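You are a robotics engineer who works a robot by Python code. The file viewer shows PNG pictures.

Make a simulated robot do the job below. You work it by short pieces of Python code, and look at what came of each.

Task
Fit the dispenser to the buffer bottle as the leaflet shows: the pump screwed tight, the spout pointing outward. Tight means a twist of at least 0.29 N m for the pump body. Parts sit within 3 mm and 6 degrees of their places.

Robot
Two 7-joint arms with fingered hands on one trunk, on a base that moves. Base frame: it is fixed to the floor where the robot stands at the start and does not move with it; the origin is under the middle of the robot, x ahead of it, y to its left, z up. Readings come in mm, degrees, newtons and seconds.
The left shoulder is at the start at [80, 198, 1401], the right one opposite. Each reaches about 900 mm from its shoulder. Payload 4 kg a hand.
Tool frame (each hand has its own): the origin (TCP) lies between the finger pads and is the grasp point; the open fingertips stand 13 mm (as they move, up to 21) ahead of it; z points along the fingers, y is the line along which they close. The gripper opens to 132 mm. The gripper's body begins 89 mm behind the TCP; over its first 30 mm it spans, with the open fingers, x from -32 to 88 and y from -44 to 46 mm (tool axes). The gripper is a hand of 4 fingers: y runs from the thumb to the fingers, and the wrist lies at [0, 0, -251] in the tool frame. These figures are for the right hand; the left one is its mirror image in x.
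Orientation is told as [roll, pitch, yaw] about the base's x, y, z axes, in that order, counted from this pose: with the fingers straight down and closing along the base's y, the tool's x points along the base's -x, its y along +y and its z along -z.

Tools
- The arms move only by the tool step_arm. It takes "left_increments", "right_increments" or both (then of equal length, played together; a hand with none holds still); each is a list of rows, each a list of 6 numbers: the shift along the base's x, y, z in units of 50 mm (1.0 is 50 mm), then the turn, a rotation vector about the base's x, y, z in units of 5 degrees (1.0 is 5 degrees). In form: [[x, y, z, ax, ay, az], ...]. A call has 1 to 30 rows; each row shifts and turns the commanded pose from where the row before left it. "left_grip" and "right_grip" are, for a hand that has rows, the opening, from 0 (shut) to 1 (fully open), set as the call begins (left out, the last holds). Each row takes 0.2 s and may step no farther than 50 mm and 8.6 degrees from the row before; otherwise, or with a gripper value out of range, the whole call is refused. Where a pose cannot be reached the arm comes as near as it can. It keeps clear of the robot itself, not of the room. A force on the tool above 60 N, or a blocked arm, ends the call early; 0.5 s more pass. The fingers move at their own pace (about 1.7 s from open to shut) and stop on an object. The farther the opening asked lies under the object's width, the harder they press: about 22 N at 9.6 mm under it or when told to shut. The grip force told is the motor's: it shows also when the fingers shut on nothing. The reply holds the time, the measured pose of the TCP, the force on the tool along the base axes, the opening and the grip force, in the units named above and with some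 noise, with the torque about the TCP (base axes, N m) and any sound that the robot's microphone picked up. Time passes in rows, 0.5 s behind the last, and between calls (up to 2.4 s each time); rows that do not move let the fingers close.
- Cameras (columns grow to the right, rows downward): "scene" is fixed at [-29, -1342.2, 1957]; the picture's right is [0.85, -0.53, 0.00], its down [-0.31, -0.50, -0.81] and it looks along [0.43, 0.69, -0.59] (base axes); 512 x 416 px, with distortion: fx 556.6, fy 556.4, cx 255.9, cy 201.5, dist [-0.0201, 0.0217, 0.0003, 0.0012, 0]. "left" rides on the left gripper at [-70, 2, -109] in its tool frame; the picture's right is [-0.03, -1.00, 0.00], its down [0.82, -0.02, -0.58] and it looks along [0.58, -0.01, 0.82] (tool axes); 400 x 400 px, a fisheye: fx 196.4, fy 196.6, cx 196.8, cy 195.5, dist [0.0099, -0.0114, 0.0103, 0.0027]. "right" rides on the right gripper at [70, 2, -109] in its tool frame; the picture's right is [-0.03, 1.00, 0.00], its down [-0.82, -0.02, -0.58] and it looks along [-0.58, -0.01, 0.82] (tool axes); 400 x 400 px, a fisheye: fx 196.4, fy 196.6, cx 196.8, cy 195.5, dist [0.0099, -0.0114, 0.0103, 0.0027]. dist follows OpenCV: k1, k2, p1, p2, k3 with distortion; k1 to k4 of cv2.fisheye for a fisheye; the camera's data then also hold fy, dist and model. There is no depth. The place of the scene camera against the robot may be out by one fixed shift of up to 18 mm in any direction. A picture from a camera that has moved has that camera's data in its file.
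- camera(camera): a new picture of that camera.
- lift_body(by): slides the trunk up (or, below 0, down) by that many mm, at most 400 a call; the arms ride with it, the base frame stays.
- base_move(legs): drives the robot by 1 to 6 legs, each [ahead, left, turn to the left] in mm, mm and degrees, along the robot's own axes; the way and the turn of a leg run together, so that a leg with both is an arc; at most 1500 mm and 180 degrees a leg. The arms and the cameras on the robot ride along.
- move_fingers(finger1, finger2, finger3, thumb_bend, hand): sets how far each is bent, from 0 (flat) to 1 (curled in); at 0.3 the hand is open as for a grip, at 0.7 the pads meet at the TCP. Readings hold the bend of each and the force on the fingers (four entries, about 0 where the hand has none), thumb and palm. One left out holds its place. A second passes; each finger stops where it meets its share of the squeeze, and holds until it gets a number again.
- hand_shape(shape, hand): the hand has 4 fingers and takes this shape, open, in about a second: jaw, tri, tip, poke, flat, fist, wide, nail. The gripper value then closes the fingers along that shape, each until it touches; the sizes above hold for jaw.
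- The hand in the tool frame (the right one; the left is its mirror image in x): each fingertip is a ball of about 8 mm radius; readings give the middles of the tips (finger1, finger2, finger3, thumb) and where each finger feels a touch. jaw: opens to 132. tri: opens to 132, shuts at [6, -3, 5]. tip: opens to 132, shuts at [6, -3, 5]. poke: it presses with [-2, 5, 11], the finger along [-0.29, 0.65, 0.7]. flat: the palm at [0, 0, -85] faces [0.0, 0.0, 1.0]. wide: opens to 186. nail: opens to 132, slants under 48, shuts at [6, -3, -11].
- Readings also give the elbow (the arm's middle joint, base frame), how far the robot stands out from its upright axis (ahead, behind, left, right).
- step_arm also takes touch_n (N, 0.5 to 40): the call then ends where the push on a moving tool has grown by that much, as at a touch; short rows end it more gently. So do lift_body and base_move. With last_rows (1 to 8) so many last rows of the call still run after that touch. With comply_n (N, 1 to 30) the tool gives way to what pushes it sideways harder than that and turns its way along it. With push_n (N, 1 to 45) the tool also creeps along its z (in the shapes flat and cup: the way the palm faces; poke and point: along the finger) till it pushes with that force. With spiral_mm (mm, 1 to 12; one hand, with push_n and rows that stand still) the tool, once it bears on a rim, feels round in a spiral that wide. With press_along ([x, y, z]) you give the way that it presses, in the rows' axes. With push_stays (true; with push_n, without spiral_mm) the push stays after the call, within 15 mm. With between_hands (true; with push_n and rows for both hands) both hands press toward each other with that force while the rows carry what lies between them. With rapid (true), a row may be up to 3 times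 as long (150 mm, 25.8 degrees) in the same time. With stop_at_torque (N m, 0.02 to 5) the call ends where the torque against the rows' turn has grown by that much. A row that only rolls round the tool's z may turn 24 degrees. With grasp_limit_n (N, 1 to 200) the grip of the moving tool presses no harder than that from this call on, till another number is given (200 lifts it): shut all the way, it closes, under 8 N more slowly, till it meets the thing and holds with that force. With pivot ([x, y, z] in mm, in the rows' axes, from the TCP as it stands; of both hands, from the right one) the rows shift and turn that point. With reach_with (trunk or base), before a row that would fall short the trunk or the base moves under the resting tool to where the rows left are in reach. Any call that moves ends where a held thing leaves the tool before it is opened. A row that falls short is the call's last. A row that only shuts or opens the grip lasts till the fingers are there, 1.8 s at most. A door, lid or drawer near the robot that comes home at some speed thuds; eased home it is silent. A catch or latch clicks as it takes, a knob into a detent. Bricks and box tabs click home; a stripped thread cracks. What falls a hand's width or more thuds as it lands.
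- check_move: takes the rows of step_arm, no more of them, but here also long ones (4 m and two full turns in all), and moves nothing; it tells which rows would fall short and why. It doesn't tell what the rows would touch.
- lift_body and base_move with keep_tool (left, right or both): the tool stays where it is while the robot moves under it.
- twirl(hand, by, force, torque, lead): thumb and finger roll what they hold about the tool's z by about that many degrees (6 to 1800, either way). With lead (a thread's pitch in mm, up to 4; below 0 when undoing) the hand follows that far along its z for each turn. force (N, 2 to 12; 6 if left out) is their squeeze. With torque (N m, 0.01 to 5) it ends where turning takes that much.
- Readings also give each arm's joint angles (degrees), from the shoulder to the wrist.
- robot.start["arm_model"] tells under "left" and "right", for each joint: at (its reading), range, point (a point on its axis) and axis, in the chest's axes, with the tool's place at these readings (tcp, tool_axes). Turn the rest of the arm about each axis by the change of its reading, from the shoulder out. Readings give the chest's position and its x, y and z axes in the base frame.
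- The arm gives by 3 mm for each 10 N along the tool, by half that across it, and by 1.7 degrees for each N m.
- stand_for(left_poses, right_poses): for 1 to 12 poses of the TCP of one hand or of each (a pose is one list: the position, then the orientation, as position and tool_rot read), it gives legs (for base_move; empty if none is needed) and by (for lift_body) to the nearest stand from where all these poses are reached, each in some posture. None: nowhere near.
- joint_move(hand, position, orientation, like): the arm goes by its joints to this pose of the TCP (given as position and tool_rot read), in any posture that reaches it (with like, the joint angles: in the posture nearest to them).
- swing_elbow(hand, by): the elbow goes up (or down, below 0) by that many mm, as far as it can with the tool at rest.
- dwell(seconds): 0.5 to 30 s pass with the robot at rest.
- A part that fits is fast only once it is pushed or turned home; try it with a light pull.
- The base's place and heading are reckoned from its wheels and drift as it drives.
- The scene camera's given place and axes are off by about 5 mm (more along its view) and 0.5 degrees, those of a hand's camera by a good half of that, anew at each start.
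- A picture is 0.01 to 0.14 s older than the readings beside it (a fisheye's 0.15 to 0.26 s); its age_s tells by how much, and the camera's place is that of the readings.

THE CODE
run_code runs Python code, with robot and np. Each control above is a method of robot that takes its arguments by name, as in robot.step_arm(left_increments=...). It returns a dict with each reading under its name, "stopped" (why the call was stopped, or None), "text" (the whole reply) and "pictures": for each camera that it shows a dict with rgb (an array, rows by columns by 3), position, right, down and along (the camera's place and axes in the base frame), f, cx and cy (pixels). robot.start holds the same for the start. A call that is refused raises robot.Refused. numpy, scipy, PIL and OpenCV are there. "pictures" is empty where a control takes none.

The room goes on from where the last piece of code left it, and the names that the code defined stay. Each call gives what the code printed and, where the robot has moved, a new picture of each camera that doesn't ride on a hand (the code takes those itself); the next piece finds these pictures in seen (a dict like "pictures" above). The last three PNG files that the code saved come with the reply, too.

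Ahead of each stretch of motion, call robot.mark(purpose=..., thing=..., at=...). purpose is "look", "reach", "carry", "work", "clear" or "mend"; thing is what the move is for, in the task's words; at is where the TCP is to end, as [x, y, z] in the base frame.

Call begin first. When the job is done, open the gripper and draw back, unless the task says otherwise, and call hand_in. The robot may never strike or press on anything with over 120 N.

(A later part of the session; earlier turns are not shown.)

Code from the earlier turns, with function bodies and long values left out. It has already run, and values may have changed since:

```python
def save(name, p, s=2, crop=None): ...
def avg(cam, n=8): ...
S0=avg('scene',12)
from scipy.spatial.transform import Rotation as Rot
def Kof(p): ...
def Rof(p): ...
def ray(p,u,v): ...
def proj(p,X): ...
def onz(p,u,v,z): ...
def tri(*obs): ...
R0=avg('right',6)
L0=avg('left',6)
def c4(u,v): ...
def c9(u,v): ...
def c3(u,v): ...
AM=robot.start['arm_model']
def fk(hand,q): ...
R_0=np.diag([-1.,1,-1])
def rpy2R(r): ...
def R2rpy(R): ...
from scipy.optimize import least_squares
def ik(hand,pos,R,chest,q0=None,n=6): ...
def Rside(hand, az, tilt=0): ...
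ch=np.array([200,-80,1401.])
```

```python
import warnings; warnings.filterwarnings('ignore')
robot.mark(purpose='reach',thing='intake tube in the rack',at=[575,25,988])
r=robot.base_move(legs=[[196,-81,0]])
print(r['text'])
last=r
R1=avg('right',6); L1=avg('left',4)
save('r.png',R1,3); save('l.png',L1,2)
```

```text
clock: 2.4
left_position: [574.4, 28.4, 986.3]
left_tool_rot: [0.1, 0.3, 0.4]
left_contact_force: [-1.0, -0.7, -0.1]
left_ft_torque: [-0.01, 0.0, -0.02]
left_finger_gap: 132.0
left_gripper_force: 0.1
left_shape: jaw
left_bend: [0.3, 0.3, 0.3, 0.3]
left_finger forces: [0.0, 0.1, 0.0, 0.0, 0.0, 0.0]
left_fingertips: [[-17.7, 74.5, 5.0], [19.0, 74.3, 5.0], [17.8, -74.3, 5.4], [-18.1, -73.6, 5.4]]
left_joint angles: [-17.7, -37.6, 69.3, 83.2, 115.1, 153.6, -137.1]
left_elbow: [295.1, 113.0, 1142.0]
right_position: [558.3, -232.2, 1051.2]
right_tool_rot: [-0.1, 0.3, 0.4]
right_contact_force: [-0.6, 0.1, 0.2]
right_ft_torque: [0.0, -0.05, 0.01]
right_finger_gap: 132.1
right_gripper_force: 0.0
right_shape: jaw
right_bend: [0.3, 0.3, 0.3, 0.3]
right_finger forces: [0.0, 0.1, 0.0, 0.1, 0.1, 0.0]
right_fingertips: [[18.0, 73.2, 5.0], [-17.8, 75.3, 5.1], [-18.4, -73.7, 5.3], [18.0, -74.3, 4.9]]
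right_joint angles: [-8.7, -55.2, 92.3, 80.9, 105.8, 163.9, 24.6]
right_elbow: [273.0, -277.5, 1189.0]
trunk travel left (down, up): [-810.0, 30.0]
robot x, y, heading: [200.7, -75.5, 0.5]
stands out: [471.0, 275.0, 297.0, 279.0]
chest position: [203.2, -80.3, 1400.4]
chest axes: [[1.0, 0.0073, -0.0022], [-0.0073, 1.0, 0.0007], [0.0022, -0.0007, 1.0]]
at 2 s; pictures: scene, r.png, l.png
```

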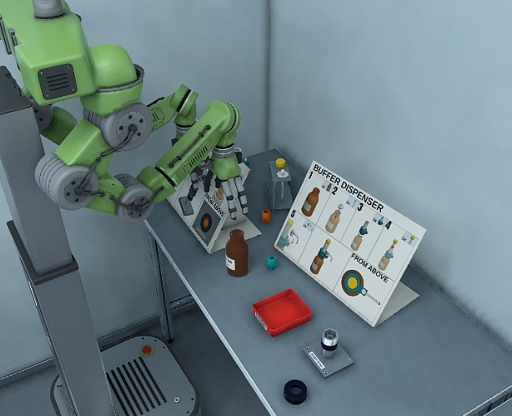

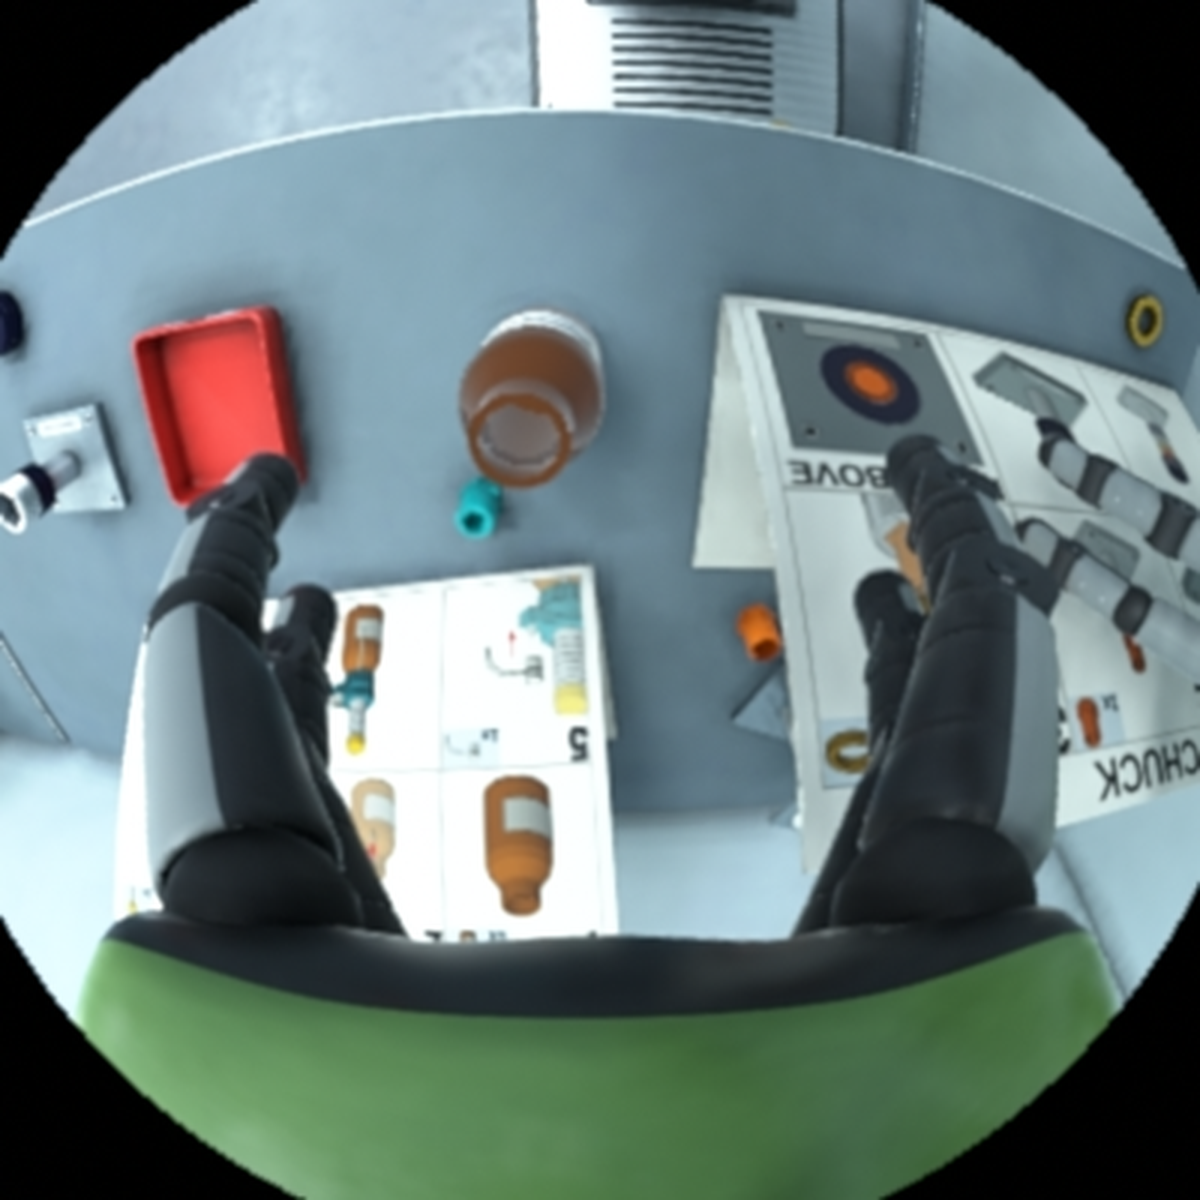

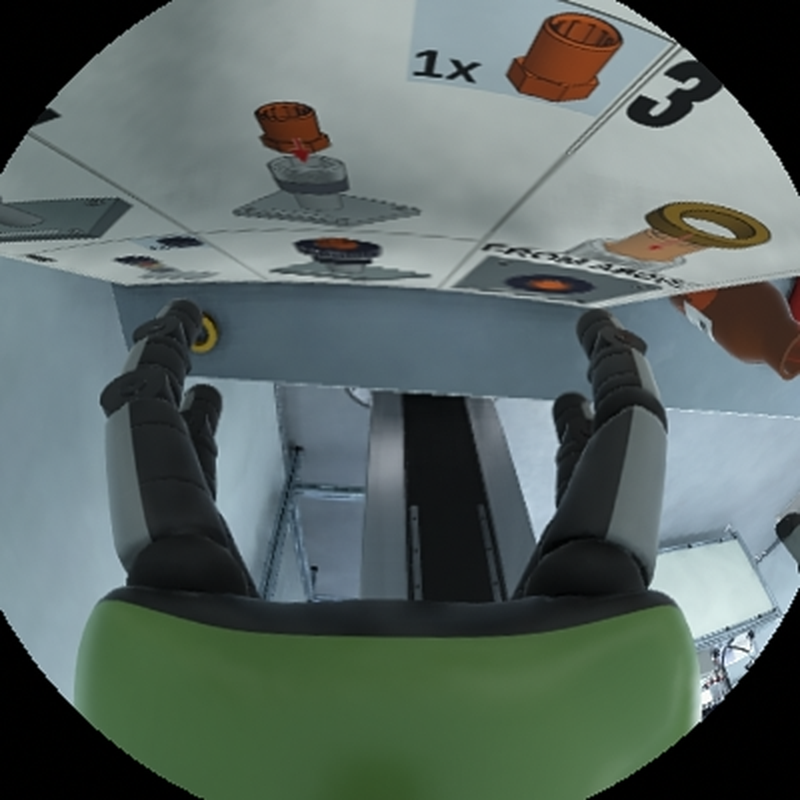

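```python
def k(u,v,s,o=(0,0)): return (o[0]+u/s-.5,o[1]+v/s-.5)
print('mouth',tri((R1,*k(520,440,3)),(R0,*k(315,505,6,(90,170)))), tri((R1,*k(520,440,3)),(S0,*c9(197,885))))
print('decap FR',tri((R1,*k(724,296,3)),(R0,*k(652,137,6,(90,170)))), tri((R1,*k(724,296,3)),(S0,*c4(440,655))))
print('buf FL',tri((R1,*k(593,564,3)),(R0,*k(491,470,6,(90,170)))), tri((R1,*k(593,564,3)),(S0,*c4(695,627))))
print('decap TR',tri((R1,*k(805,873,3)),(S0,*c4(600,316))))
print('rack FL foot',tri((R1,*k(733,718,3)),(S0,*c9(505,668))),tri((R1,*k(733,718,3)),(S0,*c9(720,660))))
print('rack top',tri((R1,*k(772,820,3)),(S0,*c9(682,402))),tri((R1,*k(772,820,3)),(S0,*c9(525,408))))
print('orange',tri((R1,*k(764,646,3)),(S0,*c9(461,685))))
print('teal',tri((R1,*k(475,520,3)),(S0,*c9(511,1105))))

def state(r=None):
    global last
    if r is not None: last=r
    return last
def pose(h): return np.array(last[h+'_position'],float), rpy2R(last[h+'_tool_rot'])
def path_rows(p0,R0_,wps,step=40,astep=7.5,n=None):
    # wps: list of (pos, rotvec total from the start in deg or matrix)
    rows=[]; p=np.array(p0,float); R=R0_
    for w in wps:
        p1=np.array(w[0],float); R1_=w[1] if w[1] is not None else R
        rv=Rot.from_matrix(R1_@R.T).as_rotvec(degrees=True)
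        m=w[2] if len(w)>2 else max(1,int(np.ceil(max(np.linalg.norm(p1-p)/step,np.linalg.norm(rv)/astep))))
        rows+= [list((p1-p)/m/50)+list(rv/m/5)]*m
        p,R=p1,R1_
    return [[float(x) for x in r] for r in rows]
def Rd(yaw,pitch=0): return Rot.from_euler('z',yaw,degrees=True).as_matrix()@rpy2R([0,pitch,0])
pL,RL=pose('left'); pR,RR=pose('right')
rowsL=path_rows(pL,RL,[([640,30,1090],Rd(60),8),([720,15,1140],Rd(120),8),([800,0,1130],Rd(180),8)])
Rg=Rside('right',45,10)
pre=np.array([578,-259,880])-Rg[:,2]*85
print(pre)
Rm=Rot.from_rotvec(0.5*Rot.from_matrix(Rg@RR.T).as_rotvec()).as_matrix()@RR
print(np.linalg.norm(Rot.from_matrix(Rg@RR.T).as_rotvec(degrees=True)),Rm)
rowsR=path_rows(pR,RR,[([520,-330,1010],Rm,12),(pre,Rg,12)])
print(robot.check_move(left_increments=rowsL,right_increments=rowsR)['text'])
```

```text
mouth (array([ 569.7, -260.8,  942.4]), [1.5, 1.5]) (array([ 574.5, -260.1,  945.1]), [5.0, 5.0])
decap FR (array([ 528.5, -155. ,  807.5]), [2.3, 2.3]) (array([ 534. , -156. ,  811.5]), [5.5, 5.5])
buf FL (array([ 714.2, -234.6,  808.1]), [2.1, 2.1]) (array([ 722.7, -232.8,  806.3]), [5.3, 5.3])
decap TR (array([ 691.1, -151.6, 1064.7]), [3.2, 3.2])
rack FL foot (array([ 778.8, -141.8,  889.1]), [8.5, 8.5]) (array([ 896.5, -104.3,  804.3]), [7.4, 7.4])
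rack top (array([883.4, -94.2, 923.8]), [5.5, 5.5]) (array([ 792. , -126.3,  976. ]), [1.9, 1.9])
orange (array([ 776. , -105.4,  841.9]), [7.1, 7.1])
teal (array([ 665.9, -306. ,  842. ]), [5.7, 5.7])
[ 518.81 -318.19  894.76]
146.18863036152115 [[-0.57  0.82  0.07]
 [ 0.59  0.34  0.73]
 [ 0.57  0.46 -0.68]]
left hand would fall short: row 8 (row 8: joint 3, 6 at its end (1 is at the shoulder); short by 17.0 mm and 7.0 degrees; another posture of the arm reaches the last pose; with reach_with the robot looks for a place from which the rows are in reach)
right hand would fall short: row 4, 5, 6, 7, 8, 9, 10, 11, 12, 13, 14, 15, 16, 17, 18, 19, 20, 21, 22, 23, 24 (row 4: the arm would meet the robot's body; short by 10.0 mm and 6.0 degrees; another posture of the arm reaches the last pose; with reach_with the robot looks for a place from which the rows are in reach)
left fingertips at the last pose, as now bent (base frame): [[781.0, -75.0, 1127.0], [817.0, -75.0, 1126.0], [817.0, 73.0, 1127.0], [781.0, 73.0, 1127.0]]
right fingertips at the last pose, as now bent (base frame): [[575.0, -365.0, 913.0], [570.0, -369.0, 878.0], [466.0, -264.0, 878.0], [470.0, -260.0, 913.0]]
at 2 s; pictures: scene
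```

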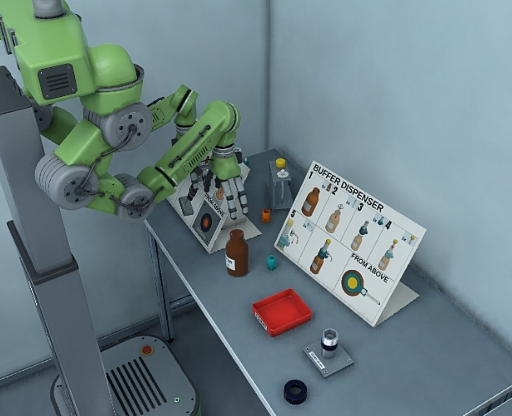

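```python
def chest(): return np.array(last['chest position']), np.array(last['chest axes']).T
def fkw(h,q):
    c,A=chest(); p,R,pts=fk(h,q); return c+A@p, A@R, c+pts@A.T
q0=np.array(last['right_joint angles'])
print(fkw('right',q0)[0],last['right_position'])
B=np.array([571,-260.5,0.])
pre=np.array([571,-260.5,880])-Rg[:,2]*85
sols=ik('right',pre,Rg,chest()[0],n=24)
for e,q in sols:
    if e<1: print(q, fkw('right',q)[2][3].round())
def show(qa,qb,n=10):
    for t in np.linspace(0,1,n+1):
        p,R,pts=fkw('right',qa+(qb-qa)*t); print(round(t,2),p.round(),R[:,2].round(2),R[:,0].round(2),pts[3].round(),pts[5].round())
good=[q for e,q in sols if e<1]
qa=min([q for q in good if q[5]>0],key=lambda q:np.abs(q-q0).sum()); qb=min([q for q in good if q[5]<0],key=lambda q:np.abs(q-q0).sum())
print(qa); show(q0,qa); print(qb); show(q0,qb)
```

```text
[ 557.62 -232.72 1052.06] [558.3, -232.2, 1051.2]
[  76.  -43.   76.   19.  113. -136.    6.] [ 285. -284. 1156.]
[  76.  -24.   18.   76.  132. -153.   37.] [ 270. -228. 1076.]
[  76.  -43.   70.   27.  115. -138.   10.] [ 281. -271. 1144.]
[  76.  -31.   33.   65.  129. -150.   31.] [ 272. -234. 1090.]
[-104.  -57.  -21.   98.  -92.  -83.  -85.] [ 357. -565. 1238.]
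[-104.  -64.   -7.   91.   40.   83.   47.] [ 357. -566. 1238.]
[-104.  -60.  -13.   95.   40.   83.   47.] [ 357. -563. 1233.]
[  76.  -41.   85.    2.  108. -131.   -3.] [ 291. -308. 1178.]
[-104.  -66.   -2.   89.  -92.  -83.  -85.] [ 357. -563. 1235.]
[-104.  -64.   -7.   91.   40.   83.   47.]
0.0 [ 558. -233. 1052.] [-0.  0. -1.] [-1.   -0.01  0.  ] [ 275. -278. 1192.] [ 558. -233. 1303.]
0.1 [ 522. -254.  990.] [-0.06 -0.25 -0.97] [-0.98 -0.16  0.1 ] [ 252. -287. 1172.] [ 537. -191. 1233.]
0.2 [ 492. -286.  947.] [-0.03 -0.5  -0.87] [-0.93 -0.31  0.21] [ 229. -306. 1157.] [ 500. -161. 1165.]
0.3 [ 477. -321.  923.] [ 0.11 -0.69 -0.72] [-0.83 -0.46  0.32] [ 210. -334. 1147.] [ 450. -148. 1103.]
0.4 [ 477. -352.  914.] [ 0.32 -0.78 -0.53] [-0.68 -0.58  0.45] [ 198. -369. 1142.] [ 396. -155. 1048.]
0.5 [ 489. -369.  915.] [ 0.57 -0.74 -0.34] [-0.5  -0.65  0.58] [ 196. -410. 1144.] [ 345. -183. 1001.]
0.6 [ 506. -371.  919.] [ 0.81 -0.56 -0.18] [-0.29 -0.64  0.71] [ 206. -453. 1152.] [ 303. -230.  965.]
0.7 [ 520. -359.  922.] [ 0.96 -0.27 -0.07] [-0.09 -0.55  0.83] [ 228. -494. 1166.] [ 279. -292.  940.]
0.8 [ 526. -340.  919.] [ 1.    0.09 -0.03] [ 0.06 -0.38  0.92] [ 263. -529. 1185.] [ 276. -362.  927.]
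0.9 [ 522. -325.  910.] [ 0.9   0.43 -0.07] [ 0.14 -0.13  0.98] [ 307. -554. 1209.] [ 296. -434.  927.]
1.0 [ 513. -321.  894.] [ 0.69  0.7  -0.18] [0.12 0.14 0.98] [ 357. -566. 1238.] [ 339. -497.  939.]
[  76.  -43.   70.   27.  115. -138.   10.]
0.0 [ 558. -233. 1052.] [-0.  0. -1.] [-1.   -0.01  0.  ] [ 275. -278. 1192.] [ 558. -233. 1303.]
0.1 [ 592. -371. 1035.] [ 0.08 -0.39 -0.92] [-0.98 -0.18 -0.01] [ 275. -277. 1187.] [ 572. -274. 1266.]
0.2 [ 622. -486. 1046.] [ 0.18 -0.67 -0.72] [-0.92 -0.37  0.11] [ 275. -276. 1182.] [ 577. -317. 1227.]
0.3 [ 653. -565. 1067.] [ 0.33 -0.81 -0.48] [-0.81 -0.51  0.31] [ 276. -275. 1177.] [ 571. -361. 1188.]
0.4 [ 684. -606. 1079.] [ 0.52 -0.81 -0.28] [-0.62 -0.58  0.53] [ 276. -274. 1172.] [ 554. -402. 1148.]
0.5 [ 709. -610. 1072.] [ 0.72 -0.68 -0.15] [-0.39 -0.57  0.72] [ 277. -273. 1167.] [ 529. -438. 1109.]
0.6 [ 719. -583. 1046.] [ 0.88 -0.46 -0.1 ] [-0.16 -0.49  0.86] [ 278. -272. 1162.] [ 497. -468. 1071.]
0.7 [ 705. -531. 1006.] [ 0.98 -0.17 -0.11] [ 0.05 -0.36  0.93] [ 279. -272. 1158.] [ 459. -488. 1035.]
0.8 [ 664. -462.  963.] [ 0.98  0.15 -0.14] [ 0.17 -0.2   0.96] [ 280. -271. 1153.] [ 418. -499.  999.]
0.9 [ 597. -386.  924.] [ 0.88  0.45 -0.17] [ 0.2  -0.03  0.98] [ 280. -271. 1149.] [ 377. -499.  966.]
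1.0 [ 511. -313.  891.] [ 0.69  0.7  -0.18] [0.13 0.12 0.98] [ 281. -271. 1144.] [ 337. -489.  935.]
at 2 s; pictures: none, as the robot has not moved
```

```python
def Rtilt(hand,az,tilt): return Rside(hand,az,tilt)
def mkR(az,tilt,back=85,z=880):
    Rg=Rside('right',az,tilt); pre=np.array([571,-260.5,z])-Rg[:,2]*back
    return Rg,pre
for az,tilt in ((80,15),(70,15),(60,15),(80,25)):
    Rg,pre=mkR(az,tilt)
    # camera azimuth goes 180->az, tilt 90->tilt
    wps=[]
    N=24
    for i in range(1,N+1):
        t=i/N
        a=180+(az-180)*min(1,t*1.5); ti=90+(tilt-90)*max(0,(t-0.15)/0.85)
        ctrl=np.array([600,-420,1040])
        p=(1-t)**2*pR+2*t*(1-t)*ctrl+t*t*pre
        wps.append((p,Rside('right',a,ti),1))
    rows=path_rows(pR,RR,wps)
    rows2=rows+path_rows(pre,Rg,[(pre+Rg[:,2]*85,Rg,3)])
    print(az,tilt,np.abs(np.linalg.norm(np.array(rows)[:,3:],axis=1)).max()*5,robot.check_move(right_increments=rows2)['text'])
```

```text
80 15 7.250208935097148 right hand would fall short: row 6, 7, 8, 9, 10, 11, 12, 13, 14, 15, 16, 17, 18, 19, 20, 21, 22, 23, 24 (row 6: joint 3, 6 at its end (1 is at the shoulder); short by 11.0 mm and 7.0 degrees; another posture of the arm reaches the last pose; with reach_with the robot looks for a place from which the rows are in reach)
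right fingertips at the last pose, as now bent (base frame): [[644.0, -263.0, 897.0], [642.0, -273.0, 862.0], [496.0, -247.0, 862.0], [498.0, -237.0, 897.0]]
70 15 7.795244613629015 right hand would fall short: row 5, 6, 7, 8, 9, 10, 11, 12, 13, 14, 15, 16, 17, 18, 19, 20, 21, 22, 23, 24 (row 5: the arm would meet the robot's body; short by 3.0 mm and 2.0 degrees; another posture of the arm reaches the last pose; with reach_with the robot looks for a place from which the rows are in reach)
right fingertips at the last pose, as now bent (base frame): [[642.0, -276.0, 897.0], [639.0, -285.0, 863.0], [500.0, -234.0, 862.0], [503.0, -225.0, 897.0]]
60 15 8.351474666717285 right hand would fall short: row 5, 6, 7, 8, 9, 10, 11, 12, 13, 14, 15, 16, 17, 18, 19, 20, 21, 22, 23, 24 (row 5: the arm would meet the robot's body; short by 3.0 mm and 2.0 degrees; another posture of the arm reaches the last pose; with reach_with the robot looks for a place from which the rows are in reach)
right fingertips at the last pose, as now bent (base frame): [[638.0, -289.0, 897.0], [633.0, -297.0, 862.0], [505.0, -223.0, 862.0], [510.0, -214.0, 897.0]]
80 25 7.014611588678057 right hand would fall short: row 6, 7, 8, 9, 10, 11, 12, 13, 14, 15, 16, 17, 18, 19, 20, 21, 22, 23, 24 (row 6: the arm would meet the robot's body; short by 11.0 mm and 7.0 degrees; another posture of the arm reaches the last pose; with reach_with the robot looks for a place from which the rows are in reach)
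right fingertips at the last pose, as now bent (base frame): [[644.0, -261.0, 895.0], [642.0, -276.0, 863.0], [496.0, -250.0, 863.0], [499.0, -235.0, 895.0]]
at 2 s; pictures: scene
```

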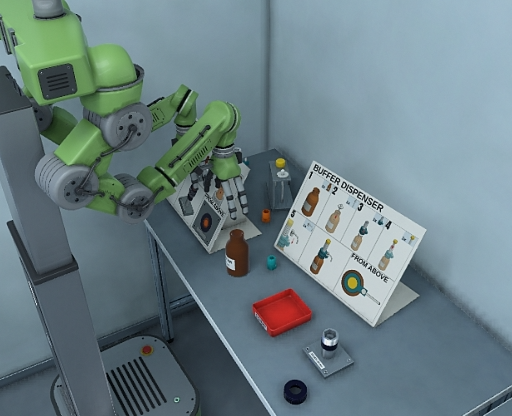

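```python
for az,tilt in ((80,15),(60,15),(45,15),(90,20)):
    Rg,pre=mkR(az,tilt,back=70)
    for nm,pp in (('pre',pre),('grasp',pre+Rg[:,2]*70)):
        sols=ik('right',pp,Rg,chest()[0],n=30)
        seen_=[]
        for e,q in sols:
            if e<1 and q[0]>-50:
                key=(q[5]>0,q[4]>0)
                if seen_.count(key)<2: seen_.append(key); print(az,tilt,nm,q, fkw('right',q)[2][3].round())
```

```text
80 15 pre [ 51.  -7.  44.  29. 162. 164.  67.] [ 352. -361. 1121.]
80 15 pre [ 51.  -7.  44.  29. 162. 164.  67.] [ 352. -361. 1121.]
80 15 pre [  51.   -6.   60.    2.  111. -147.   12.] [ 372. -385. 1164.]
80 15 pre [  51.   -7.   44.   29.  130. -164.   36.] [ 352. -361. 1121.]
80 15 grasp [  42.  -14.   65.    2.  106. -132.    2.] [ 367. -352. 1159.]
80 15 grasp [  42.   -2.    9.   66.  127. -152.   36.] [ 321. -310. 1070.]
60 15 pre [  62.  -33.   74.   16.  110. -136.   10.] [ 305. -317. 1156.]
60 15 pre [  62.  -14.   15.   75.  133. -156.   43.] [ 282. -275. 1070.]
60 15 grasp [  49.  -37.   73.   17.  106. -118.    0.] [ 301. -297. 1151.]
60 15 grasp [  49.  -17.   12.   77.  116. -129.   25.] [ 264. -256. 1069.]
60 15 grasp [  49.  -30.   44.   52. -156.  125.  108.] [ 277. -271. 1101.]
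60 15 grasp [  49.  -26.   34.   62. -156.  127.  109.] [ 273. -266. 1088.]
45 15 pre [  71.  -50.   76.   32.  109. -129.    7.] [ 275. -256. 1157.]
45 15 pre [  71.  -28.   19.   83.  122. -142.   32.] [ 260. -211. 1081.]
45 15 pre [  71.  -49.   72.   37. -164.  130.   96.] [ 274. -251. 1150.]
45 15 pre [  71.  -49.   72.   37. -164.  130.   96.] [ 274. -251. 1150.]
45 15 grasp [  53.  -52.   79.   24.  106. -105.   -6.] [ 268. -258. 1164.]
45 15 grasp [  53.  -28.   15.   84.  110. -113.   16.] [ 233. -212. 1080.]
45 15 grasp [  53.  -44.   50.   56. -142.  109.  117.] [ 244. -227. 1116.]
45 15 grasp [  53.  -31.   22.   79. -143.  112.  122.] [ 236. -216. 1085.]
90 20 pre [ 45.  -2.  49.  20. 155. 164.  64.] [ 384. -376. 1144.]
90 20 pre [ 45.  -2.  49.  20. 155. 164.  64.] [ 384. -376. 1144.]
90 20 pre [  45.   -1.   58.    2.  109. -150.   14.] [ 395. -388. 1171.]
90 20 pre [  45.   -2.   49.   20.  124. -164.   32.] [ 384. -376. 1144.]
90 20 grasp [ 37.   3.   7.  66. 164. 164.  77.] [ 342. -321. 1073.]
90 20 grasp [ 37.   3.   7.  66. 164. 164.  77.] [ 342. -321. 1073.]
90 20 grasp [  37.  -10.   64.    2.  102. -135.    4.] [ 386. -353. 1165.]
90 20 grasp [  37.   -4.   24.   53.  126. -158.   37.] [ 347. -324. 1087.]
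at 2 s; pictures: none, as the robot has not moved
```

```python
Rg,pre=mkR(70,12,back=75,z=882)
qg=ik('right',pre,Rg,chest()[0],q0=np.array([56,-20,50,35,118,-145,20.]),n=1)[0]; print(qg)
qg=qg[1]
def jpath(h,qs,N,pend=None,Rend=None):
    # qs: bezier control points in joint space
    from math import comb
    qs=np.array(qs,float); n=len(qs)-1
    ts=np.linspace(0,1,200); Q=np.array([sum(comb(n,i)*t**i*(1-t)**(n-i)*qs[i] for i in range(n+1)) for t in ts])
    F=[fkw(h,q) for q in Q]
    d=[0]+[max(np.linalg.norm(F[i+1][0]-F[i][0])/50,np.degrees(Rot.from_matrix(F[i+1][1]@F[i][1].T).magnitude())/8.6) for i in range(199)]
    s=np.cumsum(d); print('min rows',s[-1])
    out=[]
    for j in range(1,N+1):
        t=np.interp(s[-1]*j/N,s,ts); q=sum(comb(n,i)*t**i*(1-t)**(n-i)*qs[i] for i in range(n+1))
        p,R,pts=fkw(h,q); out.append((p,R,1,q,pts))
    if pend is not None:
        dp=pend-out[-1][0]; dr=Rot.from_matrix(Rend@out[-1][1].T).as_rotvec()
        out=[(o[0]+dp*(j+1)/N,Rot.from_rotvec(dr*(j+1)/N).as_matrix()@o[1])+o[2:] for j,o in enumerate(out)]
    return out
qm=(q0+qg)/2+np.array([5,-12,0,0,0,0,0])
W=jpath('right',[q0,qm,qg],28,pre,Rg)
for w in W[::2]+[W[-1]]: print(w[0].round(),w[1][:,2].round(2),w[3].round(),w[4][5].round())
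rowsR=path_rows(pR,RR,[w[:3] for w in W])
print(robot.check_move(right_increments=rowsR+path_rows(pre,Rg,[(pre+Rg[:,2]*75,Rg,2)]))['text'])
```

```text
(0.0, array([  58.,  -16.,   53.,   24.,  124., -154.,   26.]))
min rows 27.936883490106997
[ 569. -279. 1038.] [ 0.02 -0.14 -0.99] [ -6. -55.  91.  79. 106. 154.  25.] [ 564. -244. 1287.]
[ 592. -367. 1024.] [ 0.08 -0.39 -0.92] [ -1. -53.  88.  75. 108. 132.  25.] [ 573. -269. 1254.]
[ 619. -443. 1023.] [ 0.17 -0.59 -0.79] [  4. -52.  86.  71. 109. 111.  25.] [ 578. -295. 1221.]
[ 650. -503. 1030.] [ 0.29 -0.72 -0.63] [  9. -50.  83.  67. 110.  88.  25.] [ 579. -321. 1189.]
[ 686. -541. 1039.] [ 0.44 -0.77 -0.47] [ 14. -48.  80.  63. 111.  66.  25.] [ 576. -348. 1157.]
[ 722. -558. 1045.] [ 0.61 -0.73 -0.32] [ 19. -46.  77.  59. 113.  43.  25.] [ 570. -374. 1126.]
[ 754. -554. 1046.] [ 0.77 -0.61 -0.2 ] [ 24. -43.  74.  55. 114.  19.  25.] [ 562. -399. 1096.]
[ 777. -532. 1040.] [ 0.9  -0.43 -0.11] [ 29. -40.  72.  51. 115.  -4.  25.] [ 551. -423. 1068.]
[ 786. -496. 1029.] [ 0.98 -0.19 -0.05] [ 34. -37.  69.  47. 117. -27.  25.] [ 539. -446. 1043.]
[ 777. -453. 1014.] [ 1.    0.07 -0.02] [ 39. -34.  66.  42. 118. -51.  26.] [ 526. -468. 1019.]
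[ 751. -409.  995.] [ 0.95  0.32 -0.01] [ 43. -30.  63.  38. 119. -74.  26.] [ 512. -488.  998.]
[ 707. -370.  972.] [ 0.83  0.56 -0.03] [ 48. -27.  60.  34. 121. -97.  26.] [ 498. -509.  980.]
[ 649. -342.  945.] [ 0.65  0.75 -0.08] [  52.  -22.   57.   30.  122. -120.   26.] [ 484. -528.  965.]
[ 582. -329.  915.] [ 0.45  0.88 -0.16] [  56.  -18.   54.   26.  123. -143.   26.] [ 469. -548.  952.]
[ 546. -329.  898.] [ 0.33  0.92 -0.21] [  58.  -16.   53.   24.  124. -154.   26.] [ 461. -558.  947.]
right hand would fall short: row 15 (row 15: the arm would meet the robot's body; short by 6.0 mm and 3.0 degrees; another posture of the arm reaches the last pose; with reach_with the robot looks for a place from which the rows are in reach)
right fingertips at the last pose, as now bent (base frame): [[642.0, -277.0, 900.0], [639.0, -284.0, 865.0], [500.0, -233.0, 865.0], [503.0, -226.0, 900.0]]
at 2 s; pictures: scene
```

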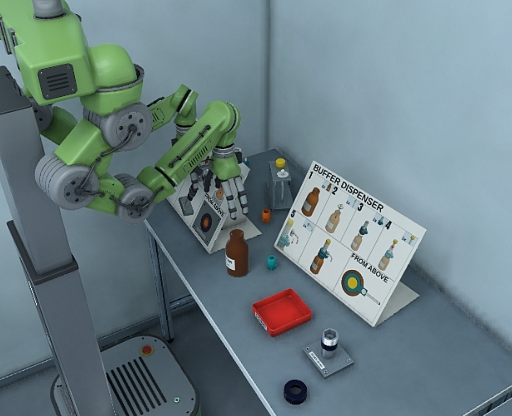

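```python
def hand_pts(h,gap):
    sx=1 if h=='right' else -1
    g=gap/2+8; pts=[]
    for x in (-18,18):
        for s in (-1,1):
            for t in np.linspace(0,1,5):
                y=g*(1-t)+40*t+ (12*np.sin(np.pi*t))
                pts.append([x,s*y,5-95*t,9+5*t])
    for z in (-105,-140,-175):
        for x in (-15,15):
            for y in (-27,27): pts.append([x,y,z,19])
    pts+= [[sx*70,0,-112,22],[sx*55,0,-130,22],[0,0,-210,42],[0,0,-251,48]]
    return np.array(pts,float)
def d_cyl(P,c,r,z0,z1):
    dr=np.hypot(P[:,0]-c[0],P[:,1]-c[1])-r; dz=np.maximum(z0-P[:,2],P[:,2]-z1)
    return np.where((dr>0)&(dz>0),np.hypot(dr,dz),np.maximum(dr,dz))
def d_quad(P,o,a,b):
    o,a,b=[np.array(v,float) for v in (o,a,b)]; a=a-o; b=b-o
    s=np.clip((P-o)@a/(a@a),0,1); t=np.clip((P-o)@b/(b@b),0,1)
    return np.linalg.norm(P-o-np.outer(s,a)-np.outer(t,b),axis=1)
OBS={'table':lambda P: np.where(P[:,0]>400,P[:,2]-804,200),
 'bottle':lambda P: np.minimum(d_cyl(P,B,33,800,925),d_cyl(P,B,20,800,944)),
 'decap':lambda P:d_quad(P,[530,-155,804],[542,280,804],[691,-157,1066]),
 'buffer':lambda P:d_quad(P,[716,-234,804],[764,-655,804],[878,-216,1066]),
 'chuck':lambda P:d_cyl(P,[595,-664],18,800,895),
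 'tray':lambda P:d_cyl(P,[585,-480],85,800,838),
 'teal':lambda P:d_cyl(P,[665,-305],14,800,843),
 'orange':lambda P:d_cyl(P,[776,-105],14,800,843)}
def clear(h,poses,gap,skip=()):
    hp=hand_pts(h,gap); res={}
    for i,w in enumerate(poses):
        Pw=w[0]+hp[:,:3]@w[1].T
        for n,f in OBS.items():
            if n in skip: continue
            d=(f(Pw)-hp[:,3]).min()
            if n not in res or d<res[n][0]: res[n]=(round(float(d)),i)
    return res
def poses_of(p,R,rows,sub=2):
    out=[(p.copy(),R)]
    for r in rows:
        for _ in range(sub):
            p=p+np.array(r[:3])*50/sub; R=Rot.from_rotvec(np.array(r[3:])*5/sub,degrees=True).as_matrix()@R; out.append((p,R))
    return out
Rg,pre=mkR(62,12,back=85,z=882)
qg=ik('right',pre,Rg,chest()[0],q0=np.array([60,-25,55,35,118,-140,20.]),n=1)[0]; print(qg); qg=qg[1]
for dq in ([25,-10,5,0,0,0,0],[35,-10,10,0,0,0,0],[25,0,10,-10,0,0,0]):
    W=jpath('right',[q0,(q0+qg)/2+np.array(dq),qg],29,pre,Rg)
    rowsR=path_rows(pR,RR,[w[:3] for w in W])
    print(dq,clear('right',poses_of(pR,RR,rowsR),105))
    print([w[0].round().tolist() for w in W[::4]])
    try: print(robot.check_move(right_increments=rowsR+path_rows(pre,Rg,[(pre+Rg[:,2]*85,Rg,1)]))['text'])
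    except Exception as e: print(e)
```

```text
(0.0, array([  64.,  -25.,   59.,   28.,  123., -151.,   24.]))
min rows 28.292170516373936
[25, -10, 5, 0, 0, 0, 0] {'table': (68, 58), 'bottle': (20, 54), 'decap': (80, 1), 'buffer': (111, 47), 'chuck': (121, 20), 'tray': (39, 58), 'teal': (82, 57), 'orange': (272, 2)}
[[569.0, -279.0, 1043.0], [601.0, -470.0, 1039.0], [633.0, -609.0, 1070.0], [680.0, -655.0, 1090.0], [718.0, -613.0, 1073.0], [712.0, -514.0, 1028.0], [646.0, -406.0, 968.0], [532.0, -334.0, 900.0]]
right hand would fall short: row 5, 15, 16, 17, 18, 19, 20, 21, 22, 23, 24, 25, 26, 27, 28, 29, 30 (row 5: the arm would meet the robot's body; short by 43.0 mm and 7.0 degrees; another posture of the arm reaches the last pose; with reach_with the robot looks for a place from which the rows are in reach)
right fingertips at the last pose, as now bent (base frame): [[639.0, -287.0, 900.0], [635.0, -293.0, 865.0], [505.0, -224.0, 864.0], [508.0, -217.0, 900.0]]
min rows 29.02169204818198
[35, -10, 10, 0, 0, 0, 0] {'table': (68, 58), 'bottle': (28, 54), 'decap': (80, 0), 'buffer': (125, 48), 'chuck': (117, 43), 'tray': (39, 58), 'teal': (82, 58), 'orange': (272, 1)}
[[569.0, -281.0, 1045.0], [596.0, -478.0, 1049.0], [614.0, -637.0, 1092.0], [653.0, -693.0, 1119.0], [694.0, -651.0, 1100.0], [698.0, -545.0, 1044.0], [641.0, -422.0, 973.0], [532.0, -334.0, 900.0]]
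right hand would fall short: row 4, 15, 16, 17, 18, 19, 20, 21, 22, 23, 24, 25, 26, 27, 28, 29, 30 (row 4: the arm would meet the robot's body; short by 19.0 mm and 3.0 degrees; another posture of the arm reaches the last pose; with reach_with the robot looks for a place from which the rows are in reach)
right fingertips at the last pose, as now bent (base frame): [[638.0, -287.0, 899.0], [635.0, -293.0, 864.0], [504.0, -224.0, 864.0], [508.0, -217.0, 899.0]]
min rows 28.443869167325747
[25, 0, 10, -10, 0, 0, 0] {'table': (68, 58), 'bottle': (27, 54), 'decap': (79, 1), 'buffer': (111, 46), 'chuck': (130, 46), 'tray': (39, 58), 'teal': (82, 58), 'orange': (271, 2)}
[[572.0, -279.0, 1045.0], [616.0, -469.0, 1049.0], [654.0, -616.0, 1091.0], [701.0, -671.0, 1120.0], [737.0, -635.0, 1104.0], [728.0, -538.0, 1051.0], [655.0, -422.0, 978.0], [532.0, -334.0, 900.0]]
right hand would fall short: row 5, 16, 17, 18, 19, 20, 21, 22, 23, 24, 25, 26, 27, 28, 29, 30 (row 5: the arm would meet the robot's body; short by 39.0 mm and 6.0 degrees; another posture of the arm reaches the last pose; with reach_with the robot looks for a place from which the rows are in reach)
right fingertips at the last pose, as now bent (base frame): [[639.0, -287.0, 900.0], [635.0, -293.0, 865.0], [505.0, -224.0, 864.0], [508.0, -217.0, 900.0]]
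at 2 s; pictures: scene
```

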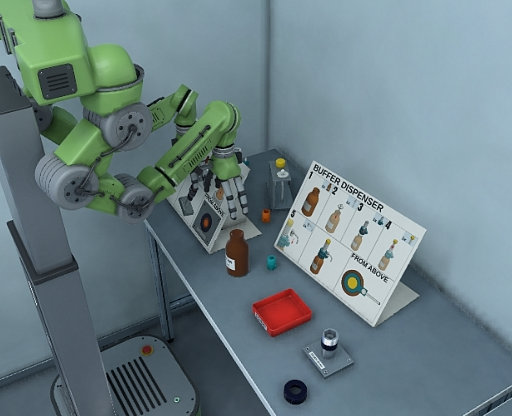

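```python
Rg,pre=mkR(65,12,back=85,z=882)
qg=ik('right',pre,Rg,chest()[0],q0=np.array([60,-25,55,35,118,-140,20.]),n=1)[0]; print(qg); qg=qg[1]
best=[]
for d1,d2 in (([0,0,0,0],[15,0,5,-5]),([0,8,0,-8],[18,8,5,-10]),([-5,5,0,-5],[22,5,5,-8]),([0,15,0,-15],[18,12,5,-12])):
    c1=q0+(qg-q0)/3+np.r_[d1,0,0,0]; c2=q0+(qg-q0)*2/3+np.r_[d2,0,0,0]
    W=jpath('right',[q0,c1,c2,qg],30,pre,Rg)
    rowsR=path_rows(pR,RR,[w[:3] for w in W])
    print(d1,d2,clear('right',poses_of(pR,RR,rowsR),105))
    print([w[0].round().tolist() for w in W[::4]])
    try: print(robot.check_move(right_increments=rowsR)['text'][:260])
    except Exception as e: print(e)
    best.append((W,rowsR))
```

```text
(0.0, array([  62.,  -21.,   58.,   25.,  123., -153.,   24.]))
min rows 27.952834525382528
[0, 0, 0, 0] [15, 0, 5, -5] {'table': (68, 60), 'bottle': (22, 56), 'decap': (78, 1), 'buffer': (88, 46), 'chuck': (131, 51), 'tray': (39, 60), 'teal': (78, 59), 'orange': (269, 2)}
[[572.0, -274.0, 1043.0], [631.0, -432.0, 1044.0], [692.0, -549.0, 1081.0], [748.0, -602.0, 1112.0], [780.0, -587.0, 1106.0], [764.0, -517.0, 1061.0], [689.0, -425.0, 993.0], [569.0, -349.0, 918.0]]
every row is in reach
right fingertips at the last pose, as now bent (base frame): [[605.0, -359.0, 917.0], [601.0, -366.0, 882.0], [467.0, -303.0, 882.0], [471.0, -296.0, 917.0]]
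min rows 28.039952543590076
[0, 8, 0, -8] [18, 8, 5, -10] {'table': (68, 60), 'bottle': (30, 57), 'decap': (77, 1), 'buffer': (91, 44), 'chuck': (121, 51), 'tray': (39, 60), 'teal': (78, 60), 'orange': (267, 2)}
[[575.0, -274.0, 1043.0], [644.0, -434.0, 1046.0], [710.0, -559.0, 1087.0], [765.0, -621.0, 1124.0], [793.0, -612.0, 1123.0], [773.0, -544.0, 1075.0], [694.0, -445.0, 1001.0], [571.0, -353.0, 920.0]]
every row is in reach
right fingertips at the last pose, as now bent (base frame): [[605.0, -359.0, 917.0], [602.0, -365.0, 882.0], [468.0, -303.0, 882.0], [471.0, -296.0, 917.0]]
min rows 27.99732991859856
[-5, 5, 0, -5] [22, 5, 5, -8] {'table': (68, 60), 'bottle': (31, 56), 'decap': (77, 1), 'buffer': (97, 44), 'chuck': (122, 50), 'tray': (39, 60), 'teal': (78, 60), 'orange': (267, 3)}
[[573.0, -271.0, 1043.0], [641.0, -422.0, 1045.0], [709.0, -544.0, 1084.0], [762.0, -609.0, 1120.0], [785.0, -607.0, 1116.0], [761.0, -542.0, 1067.0], [684.0, -444.0, 995.0], [568.0, -353.0, 918.0]]
every row is in reach
right fingertips at the last pose, as now bent (base frame): [[605.0, -359.0, 917.0], [602.0, -365.0, 882.0], [468.0, -303.0, 882.0], [471.0, -296.0, 917.0]]
min rows 28.06921569963243
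[0, 15, 0, -15] [18, 12, 5, -12] {'table': (68, 60), 'bottle': (32, 57), 'decap': (76, 1), 'buffer': (91, 46), 'chuck': (118, 51), 'tray': (39, 60), 'teal': (78, 60), 'orange': (265, 3)}
[[577.0, -274.0, 1043.0], [654.0, -435.0, 1047.0], [725.0, -562.0, 1092.0], [781.0, -628.0, 1134.0], [806.0, -623.0, 1135.0], [782.0, -556.0, 1087.0], [700.0, -454.0, 1007.0], [572.0, -356.0, 921.0]]
every row is in reach
right fingertips at the last pose, as now bent (base frame): [[605.0, -358.0, 917.0], [602.0, -365.0, 882.0], [468.0, -302.0, 882.0], [471.0, -296.0, 917.0]]
at 2 s; pictures: scene
```

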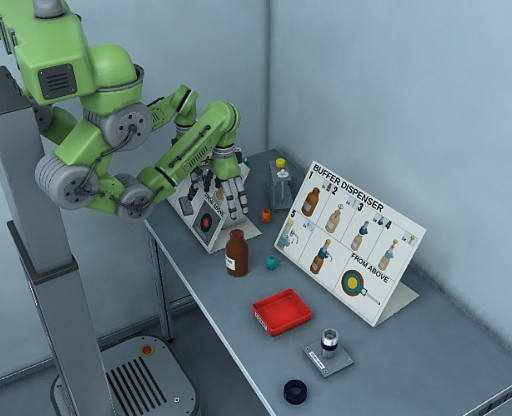

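```python
W,rowsR_all=best[2]
def bez(pts,t):
    from math import comb
    n=len(pts)-1; return sum(comb(n,i)*t**i*(1-t)**(n-i)*np.array(pts[i],float) for i in range(n+1))
wps=[]
N=24
for i in range(1,N+1):
    t=i/N
    p=bez([pL,[640,25,1110],[700,20,1170],[805,10,1115]],t)
    pit=-14*np.sin(np.pi*min(1,t**0.6))
    R=Rot.from_euler('y',pit,degrees=True).as_matrix()@Rd(0.4+179.6*t)
    wps.append((p,R,1))
rowsL=path_rows(pL,RL,wps)
print(np.linalg.norm(np.array(rowsL)[:,3:],axis=1).max()*5)
print(clear('left',poses_of(pL,RL,rowsL),132))
print(robot.check_move(left_increments=rowsL,right_increments=rowsR_all[:24])['text'])
```

```text
9.979383106516838
{'table': (168, 0), 'bottle': (182, 0), 'decap': (4, 12), 'buffer': (159, 48), 'chuck': (598, 2), 'tray': (369, 0), 'teal': (281, 0), 'orange': (216, 1)}
every row is in reach
left fingertips at the last pose, as now bent (base frame): [[785.0, -65.0, 1111.0], [821.0, -65.0, 1111.0], [821.0, 83.0, 1111.0], [785.0, 83.0, 1112.0]]
right fingertips at the last pose, as now bent (base frame): [[739.0, -537.0, 1015.0], [735.0, -530.0, 980.0], [683.0, -396.0, 1015.0], [687.0, -403.0, 1050.0]]
at 2 s; pictures: scene
```

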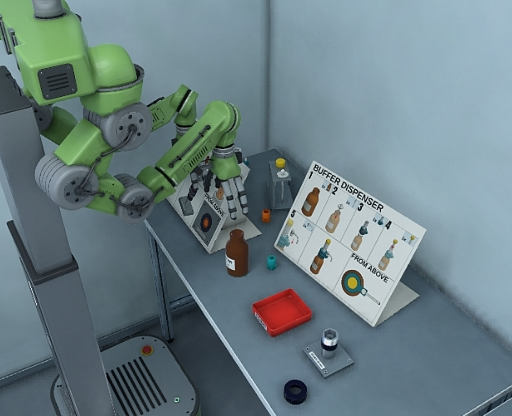

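```python
def mkL(c1,c2,end,pitm,N=25):
    wps=[]
    for i in range(1,N+1):
        t=i/N
        p=bez([pL,c1,c2,end],t)
        pit=-pitm*np.sin(np.pi*t)
        R=Rot.from_euler('y',pit,degrees=True).as_matrix()@Rd(0.4+179.6*t)
        wps.append((p,R,1))
    return path_rows(pL,RL,wps)
for c1,c2,pm in (([590,25,1170],[690,20,1200],18),([600,10,1160],[700,0,1200],15)):
    rowsL=mkL(c1,c2,[805,10,1125],pm)
    print(np.linalg.norm(np.array(rowsL)[:,3:],axis=1).max()*5)
    print(clear('left',poses_of(pL,RL,rowsL),110))
    print(robot.check_move(left_increments=rowsL,right_increments=rowsR_all[:25])['text'][:300])
```

```text
7.627514305720969
{'table': (168, 0), 'bottle': (192, 0), 'decap': (33, 0), 'buffer': (171, 50), 'chuck': (608, 0), 'tray': (379, 0), 'teal': (291, 0), 'orange': (220, 0)}
every row is in reach
left fingertips at the last pose, as now bent (base frame): [[786.0, -65.0, 1121.0], [822.0, -65.0, 1121.0], [822.0, 83.0, 1121.0], [786.0, 83.0, 1121.0]]
right fingertips at the last pose, as now bent (base frame): [[724.0, -507.0, 999.0], [719.0, -502.0, 964.0], [650.0, -374.
7.509689797908444
{'table': (168, 0), 'bottle': (192, 0), 'decap': (33, 0), 'buffer': (171, 50), 'chuck': (608, 0), 'tray': (379, 0), 'teal': (291, 0), 'orange': (220, 0)}
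every row is in reach
left fingertips at the last pose, as now bent (base frame): [[786.0, -65.0, 1121.0], [822.0, -65.0, 1121.0], [822.0, 83.0, 1122.0], [786.0, 83.0, 1122.0]]
right fingertips at the last pose, as now bent (base frame): [[724.0, -507.0, 999.0], [719.0, -502.0, 964.0], [650.0, -374.
at 2 s; pictures: scene
```

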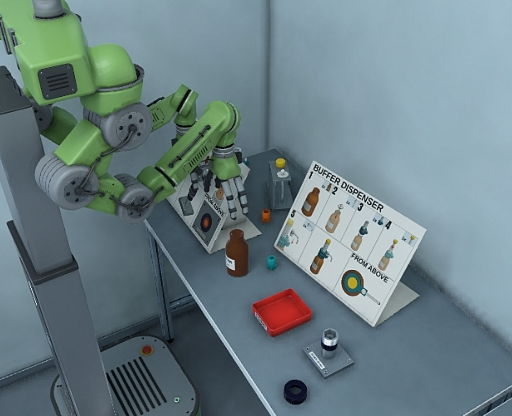

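```python
def brief(r,hs=('left','right')):
    state(r)
    print('t',r['clock'],'stopped:',r['stopped'],'chest',r['chest position'])
    for h in hs:
        print(h,r[h+'_position'],r[h+'_tool_rot'],'F',r[h+'_contact_force'],'T',r[h+'_ft_torque'],'gap',r[h+'_finger_gap'],'grip',r[h+'_gripper_force'],'q',r[h+'_joint angles'],'ff',r[h+'_finger forces'])
    known=('clock','left_','right_','trunk travel','robot x','stands out','chest ')
    for l in r['text'].split('\n'):
        if not l.startswith(known): print('>>',l)
rowsL=mkL([590,25,1170],[690,20,1200],[805,10,1125],18)
robot.mark(purpose='reach',thing='intake tube in the rack (left hand); buffer bottle (right hand)',at=[805,10,1125])
r=robot.step_arm(left_increments=rowsL,right_increments=rowsR_all[:25],left_grip=0.85,right_grip=0.8)
brief(r)
L2=avg('left',6); R2=avg('right',6)
save('l.png',L2,3); save('r.png',R2,3)
```

```text
t 8.7 stopped: None chest [203.4, -80.6, 1421.4]
left [803.3, 8.6, 1124.6] [-0.2, -0.2, -179.8] F [0.3, -0.1, 0.2] T [0.01, 0.01, 0.0] gap 111.6 grip 0.0 q [-12.4, 26.2, 52.8, 37.4, 110.4, 158.7, 32.6] ff [0.0, 0.0, 0.0, 0.0, 0.1, 0.0]
right [681.9, -446.5, 994.6] [-70.9, 78.3, 137.5] F [-1.2, 0.6, -0.6] T [0.01, 0.02, -0.01] gap 104.8 grip 0.0 q [58.9, -22.9, 66.6, 22.4, 120.3, -103.9, 19.7] ff [0.0, 0.0, 0.0, 0.0, 0.0, 0.0]
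>> left joints allow a turn about the tool's z of: [220.0, -140.0]
>> right joints allow a turn about the tool's z of: [150.0, -210.0]
at 9 s; pictures: scene, l.png, r.png
```

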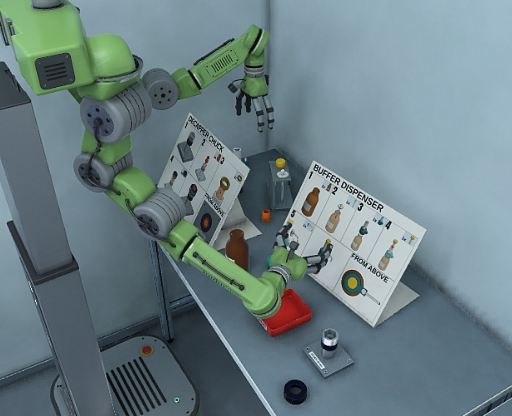

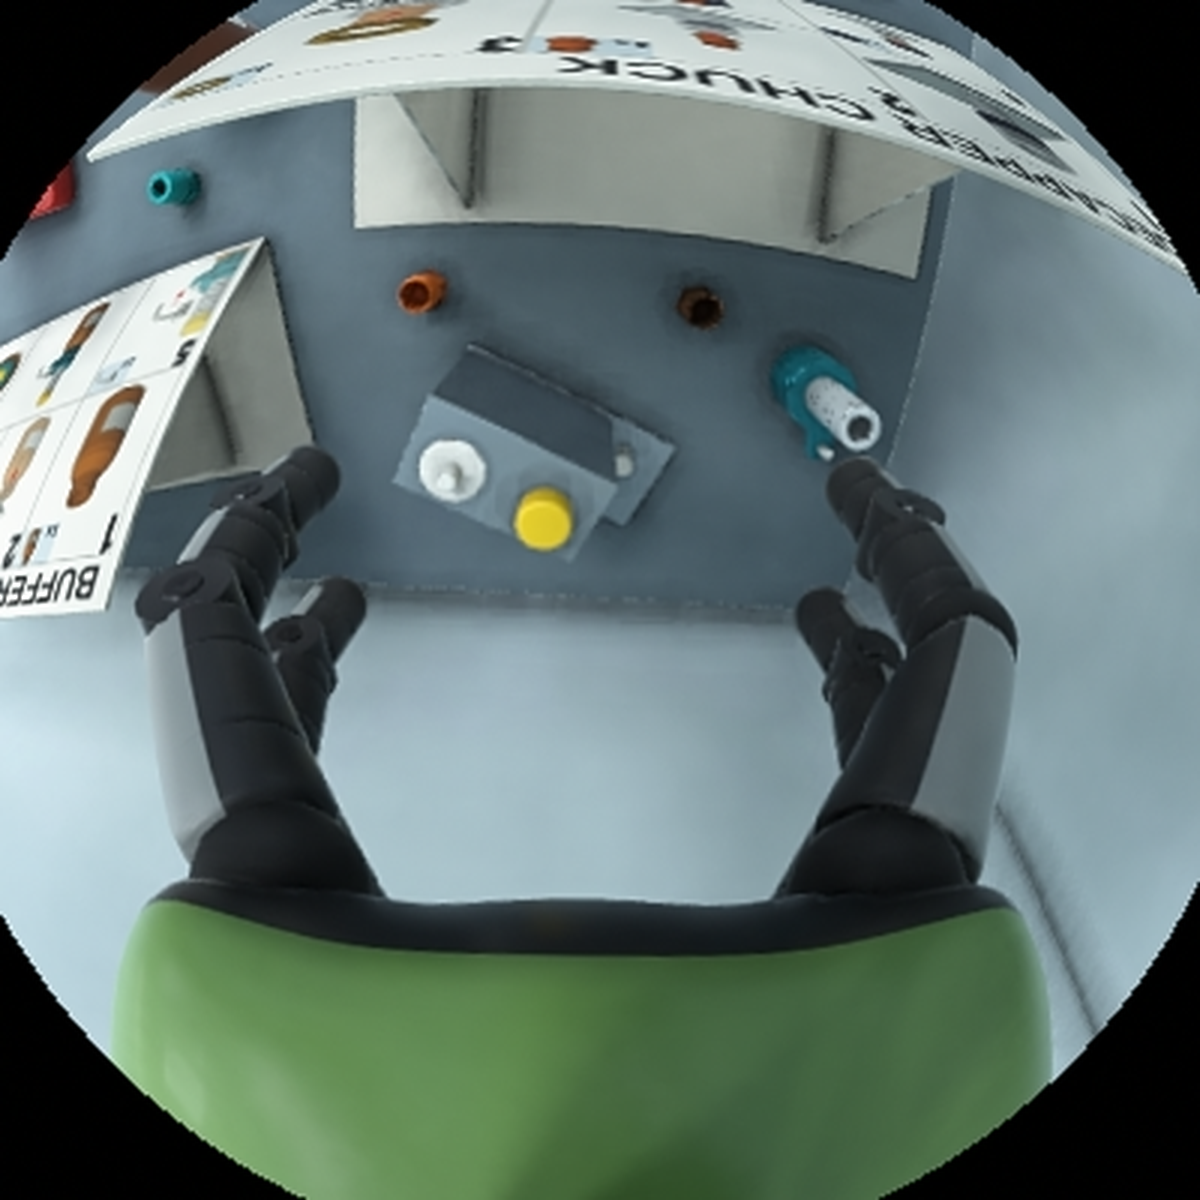

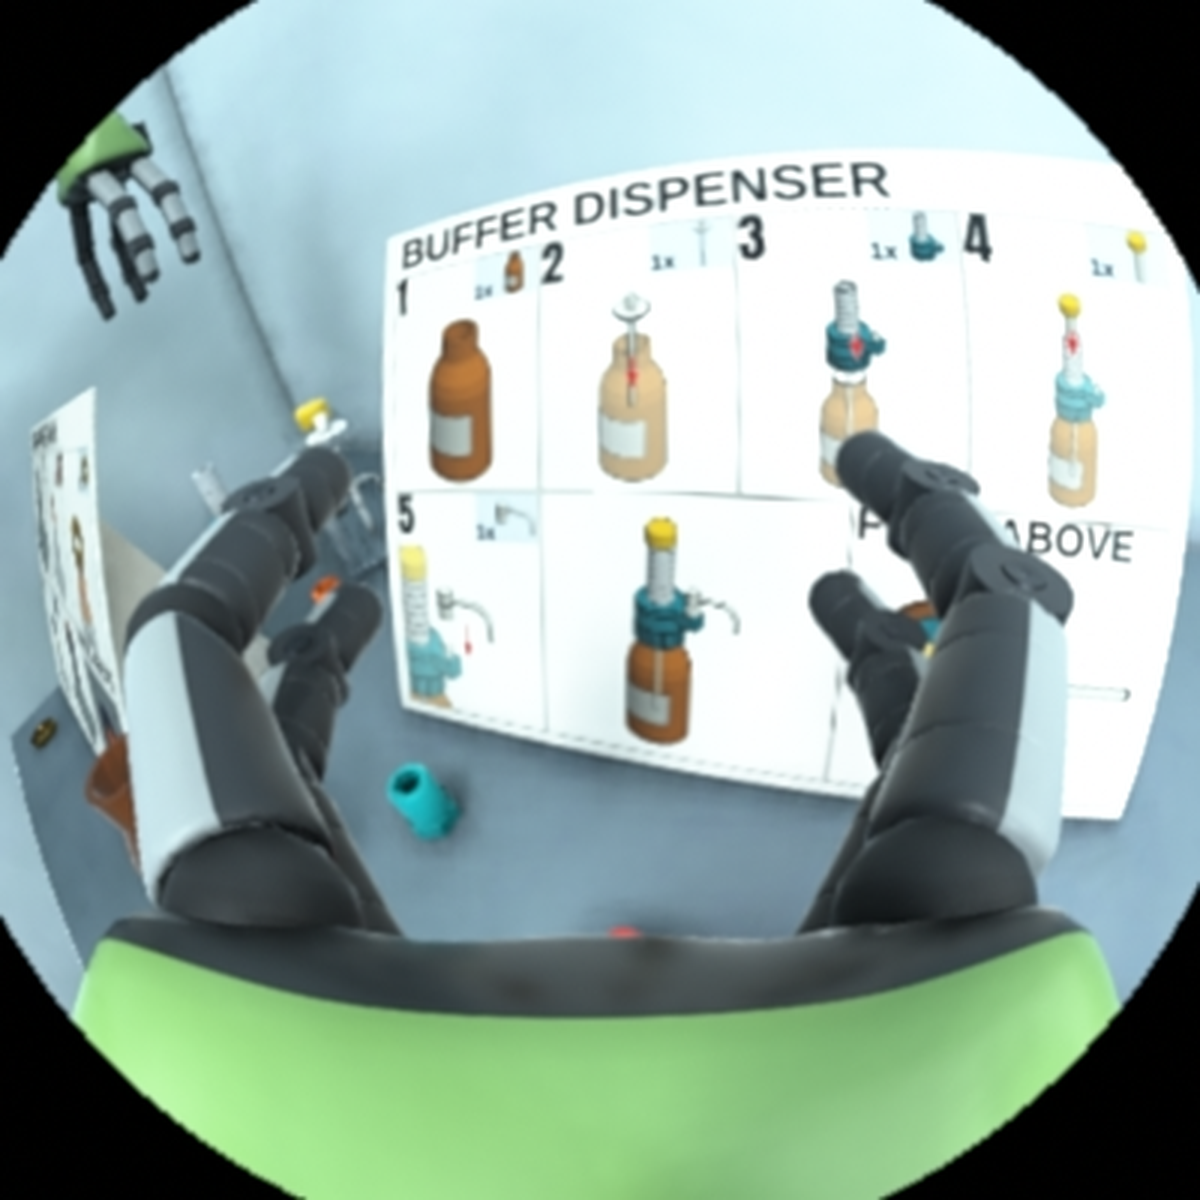

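```python
L2=avg('left',16); R2=avg('right',16)
save('a.png',L2,7,(120,85,305,200))
im=R2['rgb'].astype(float); g=(np.clip(im/255,0,1)**2.2*255).astype(np.uint8)
save('b.png',g,6,(125,65,325,255))
save('c.png',R2,12,(55,120,140,205))
```

```text
at 9 s; pictures: a.png, b.png, c.png
```

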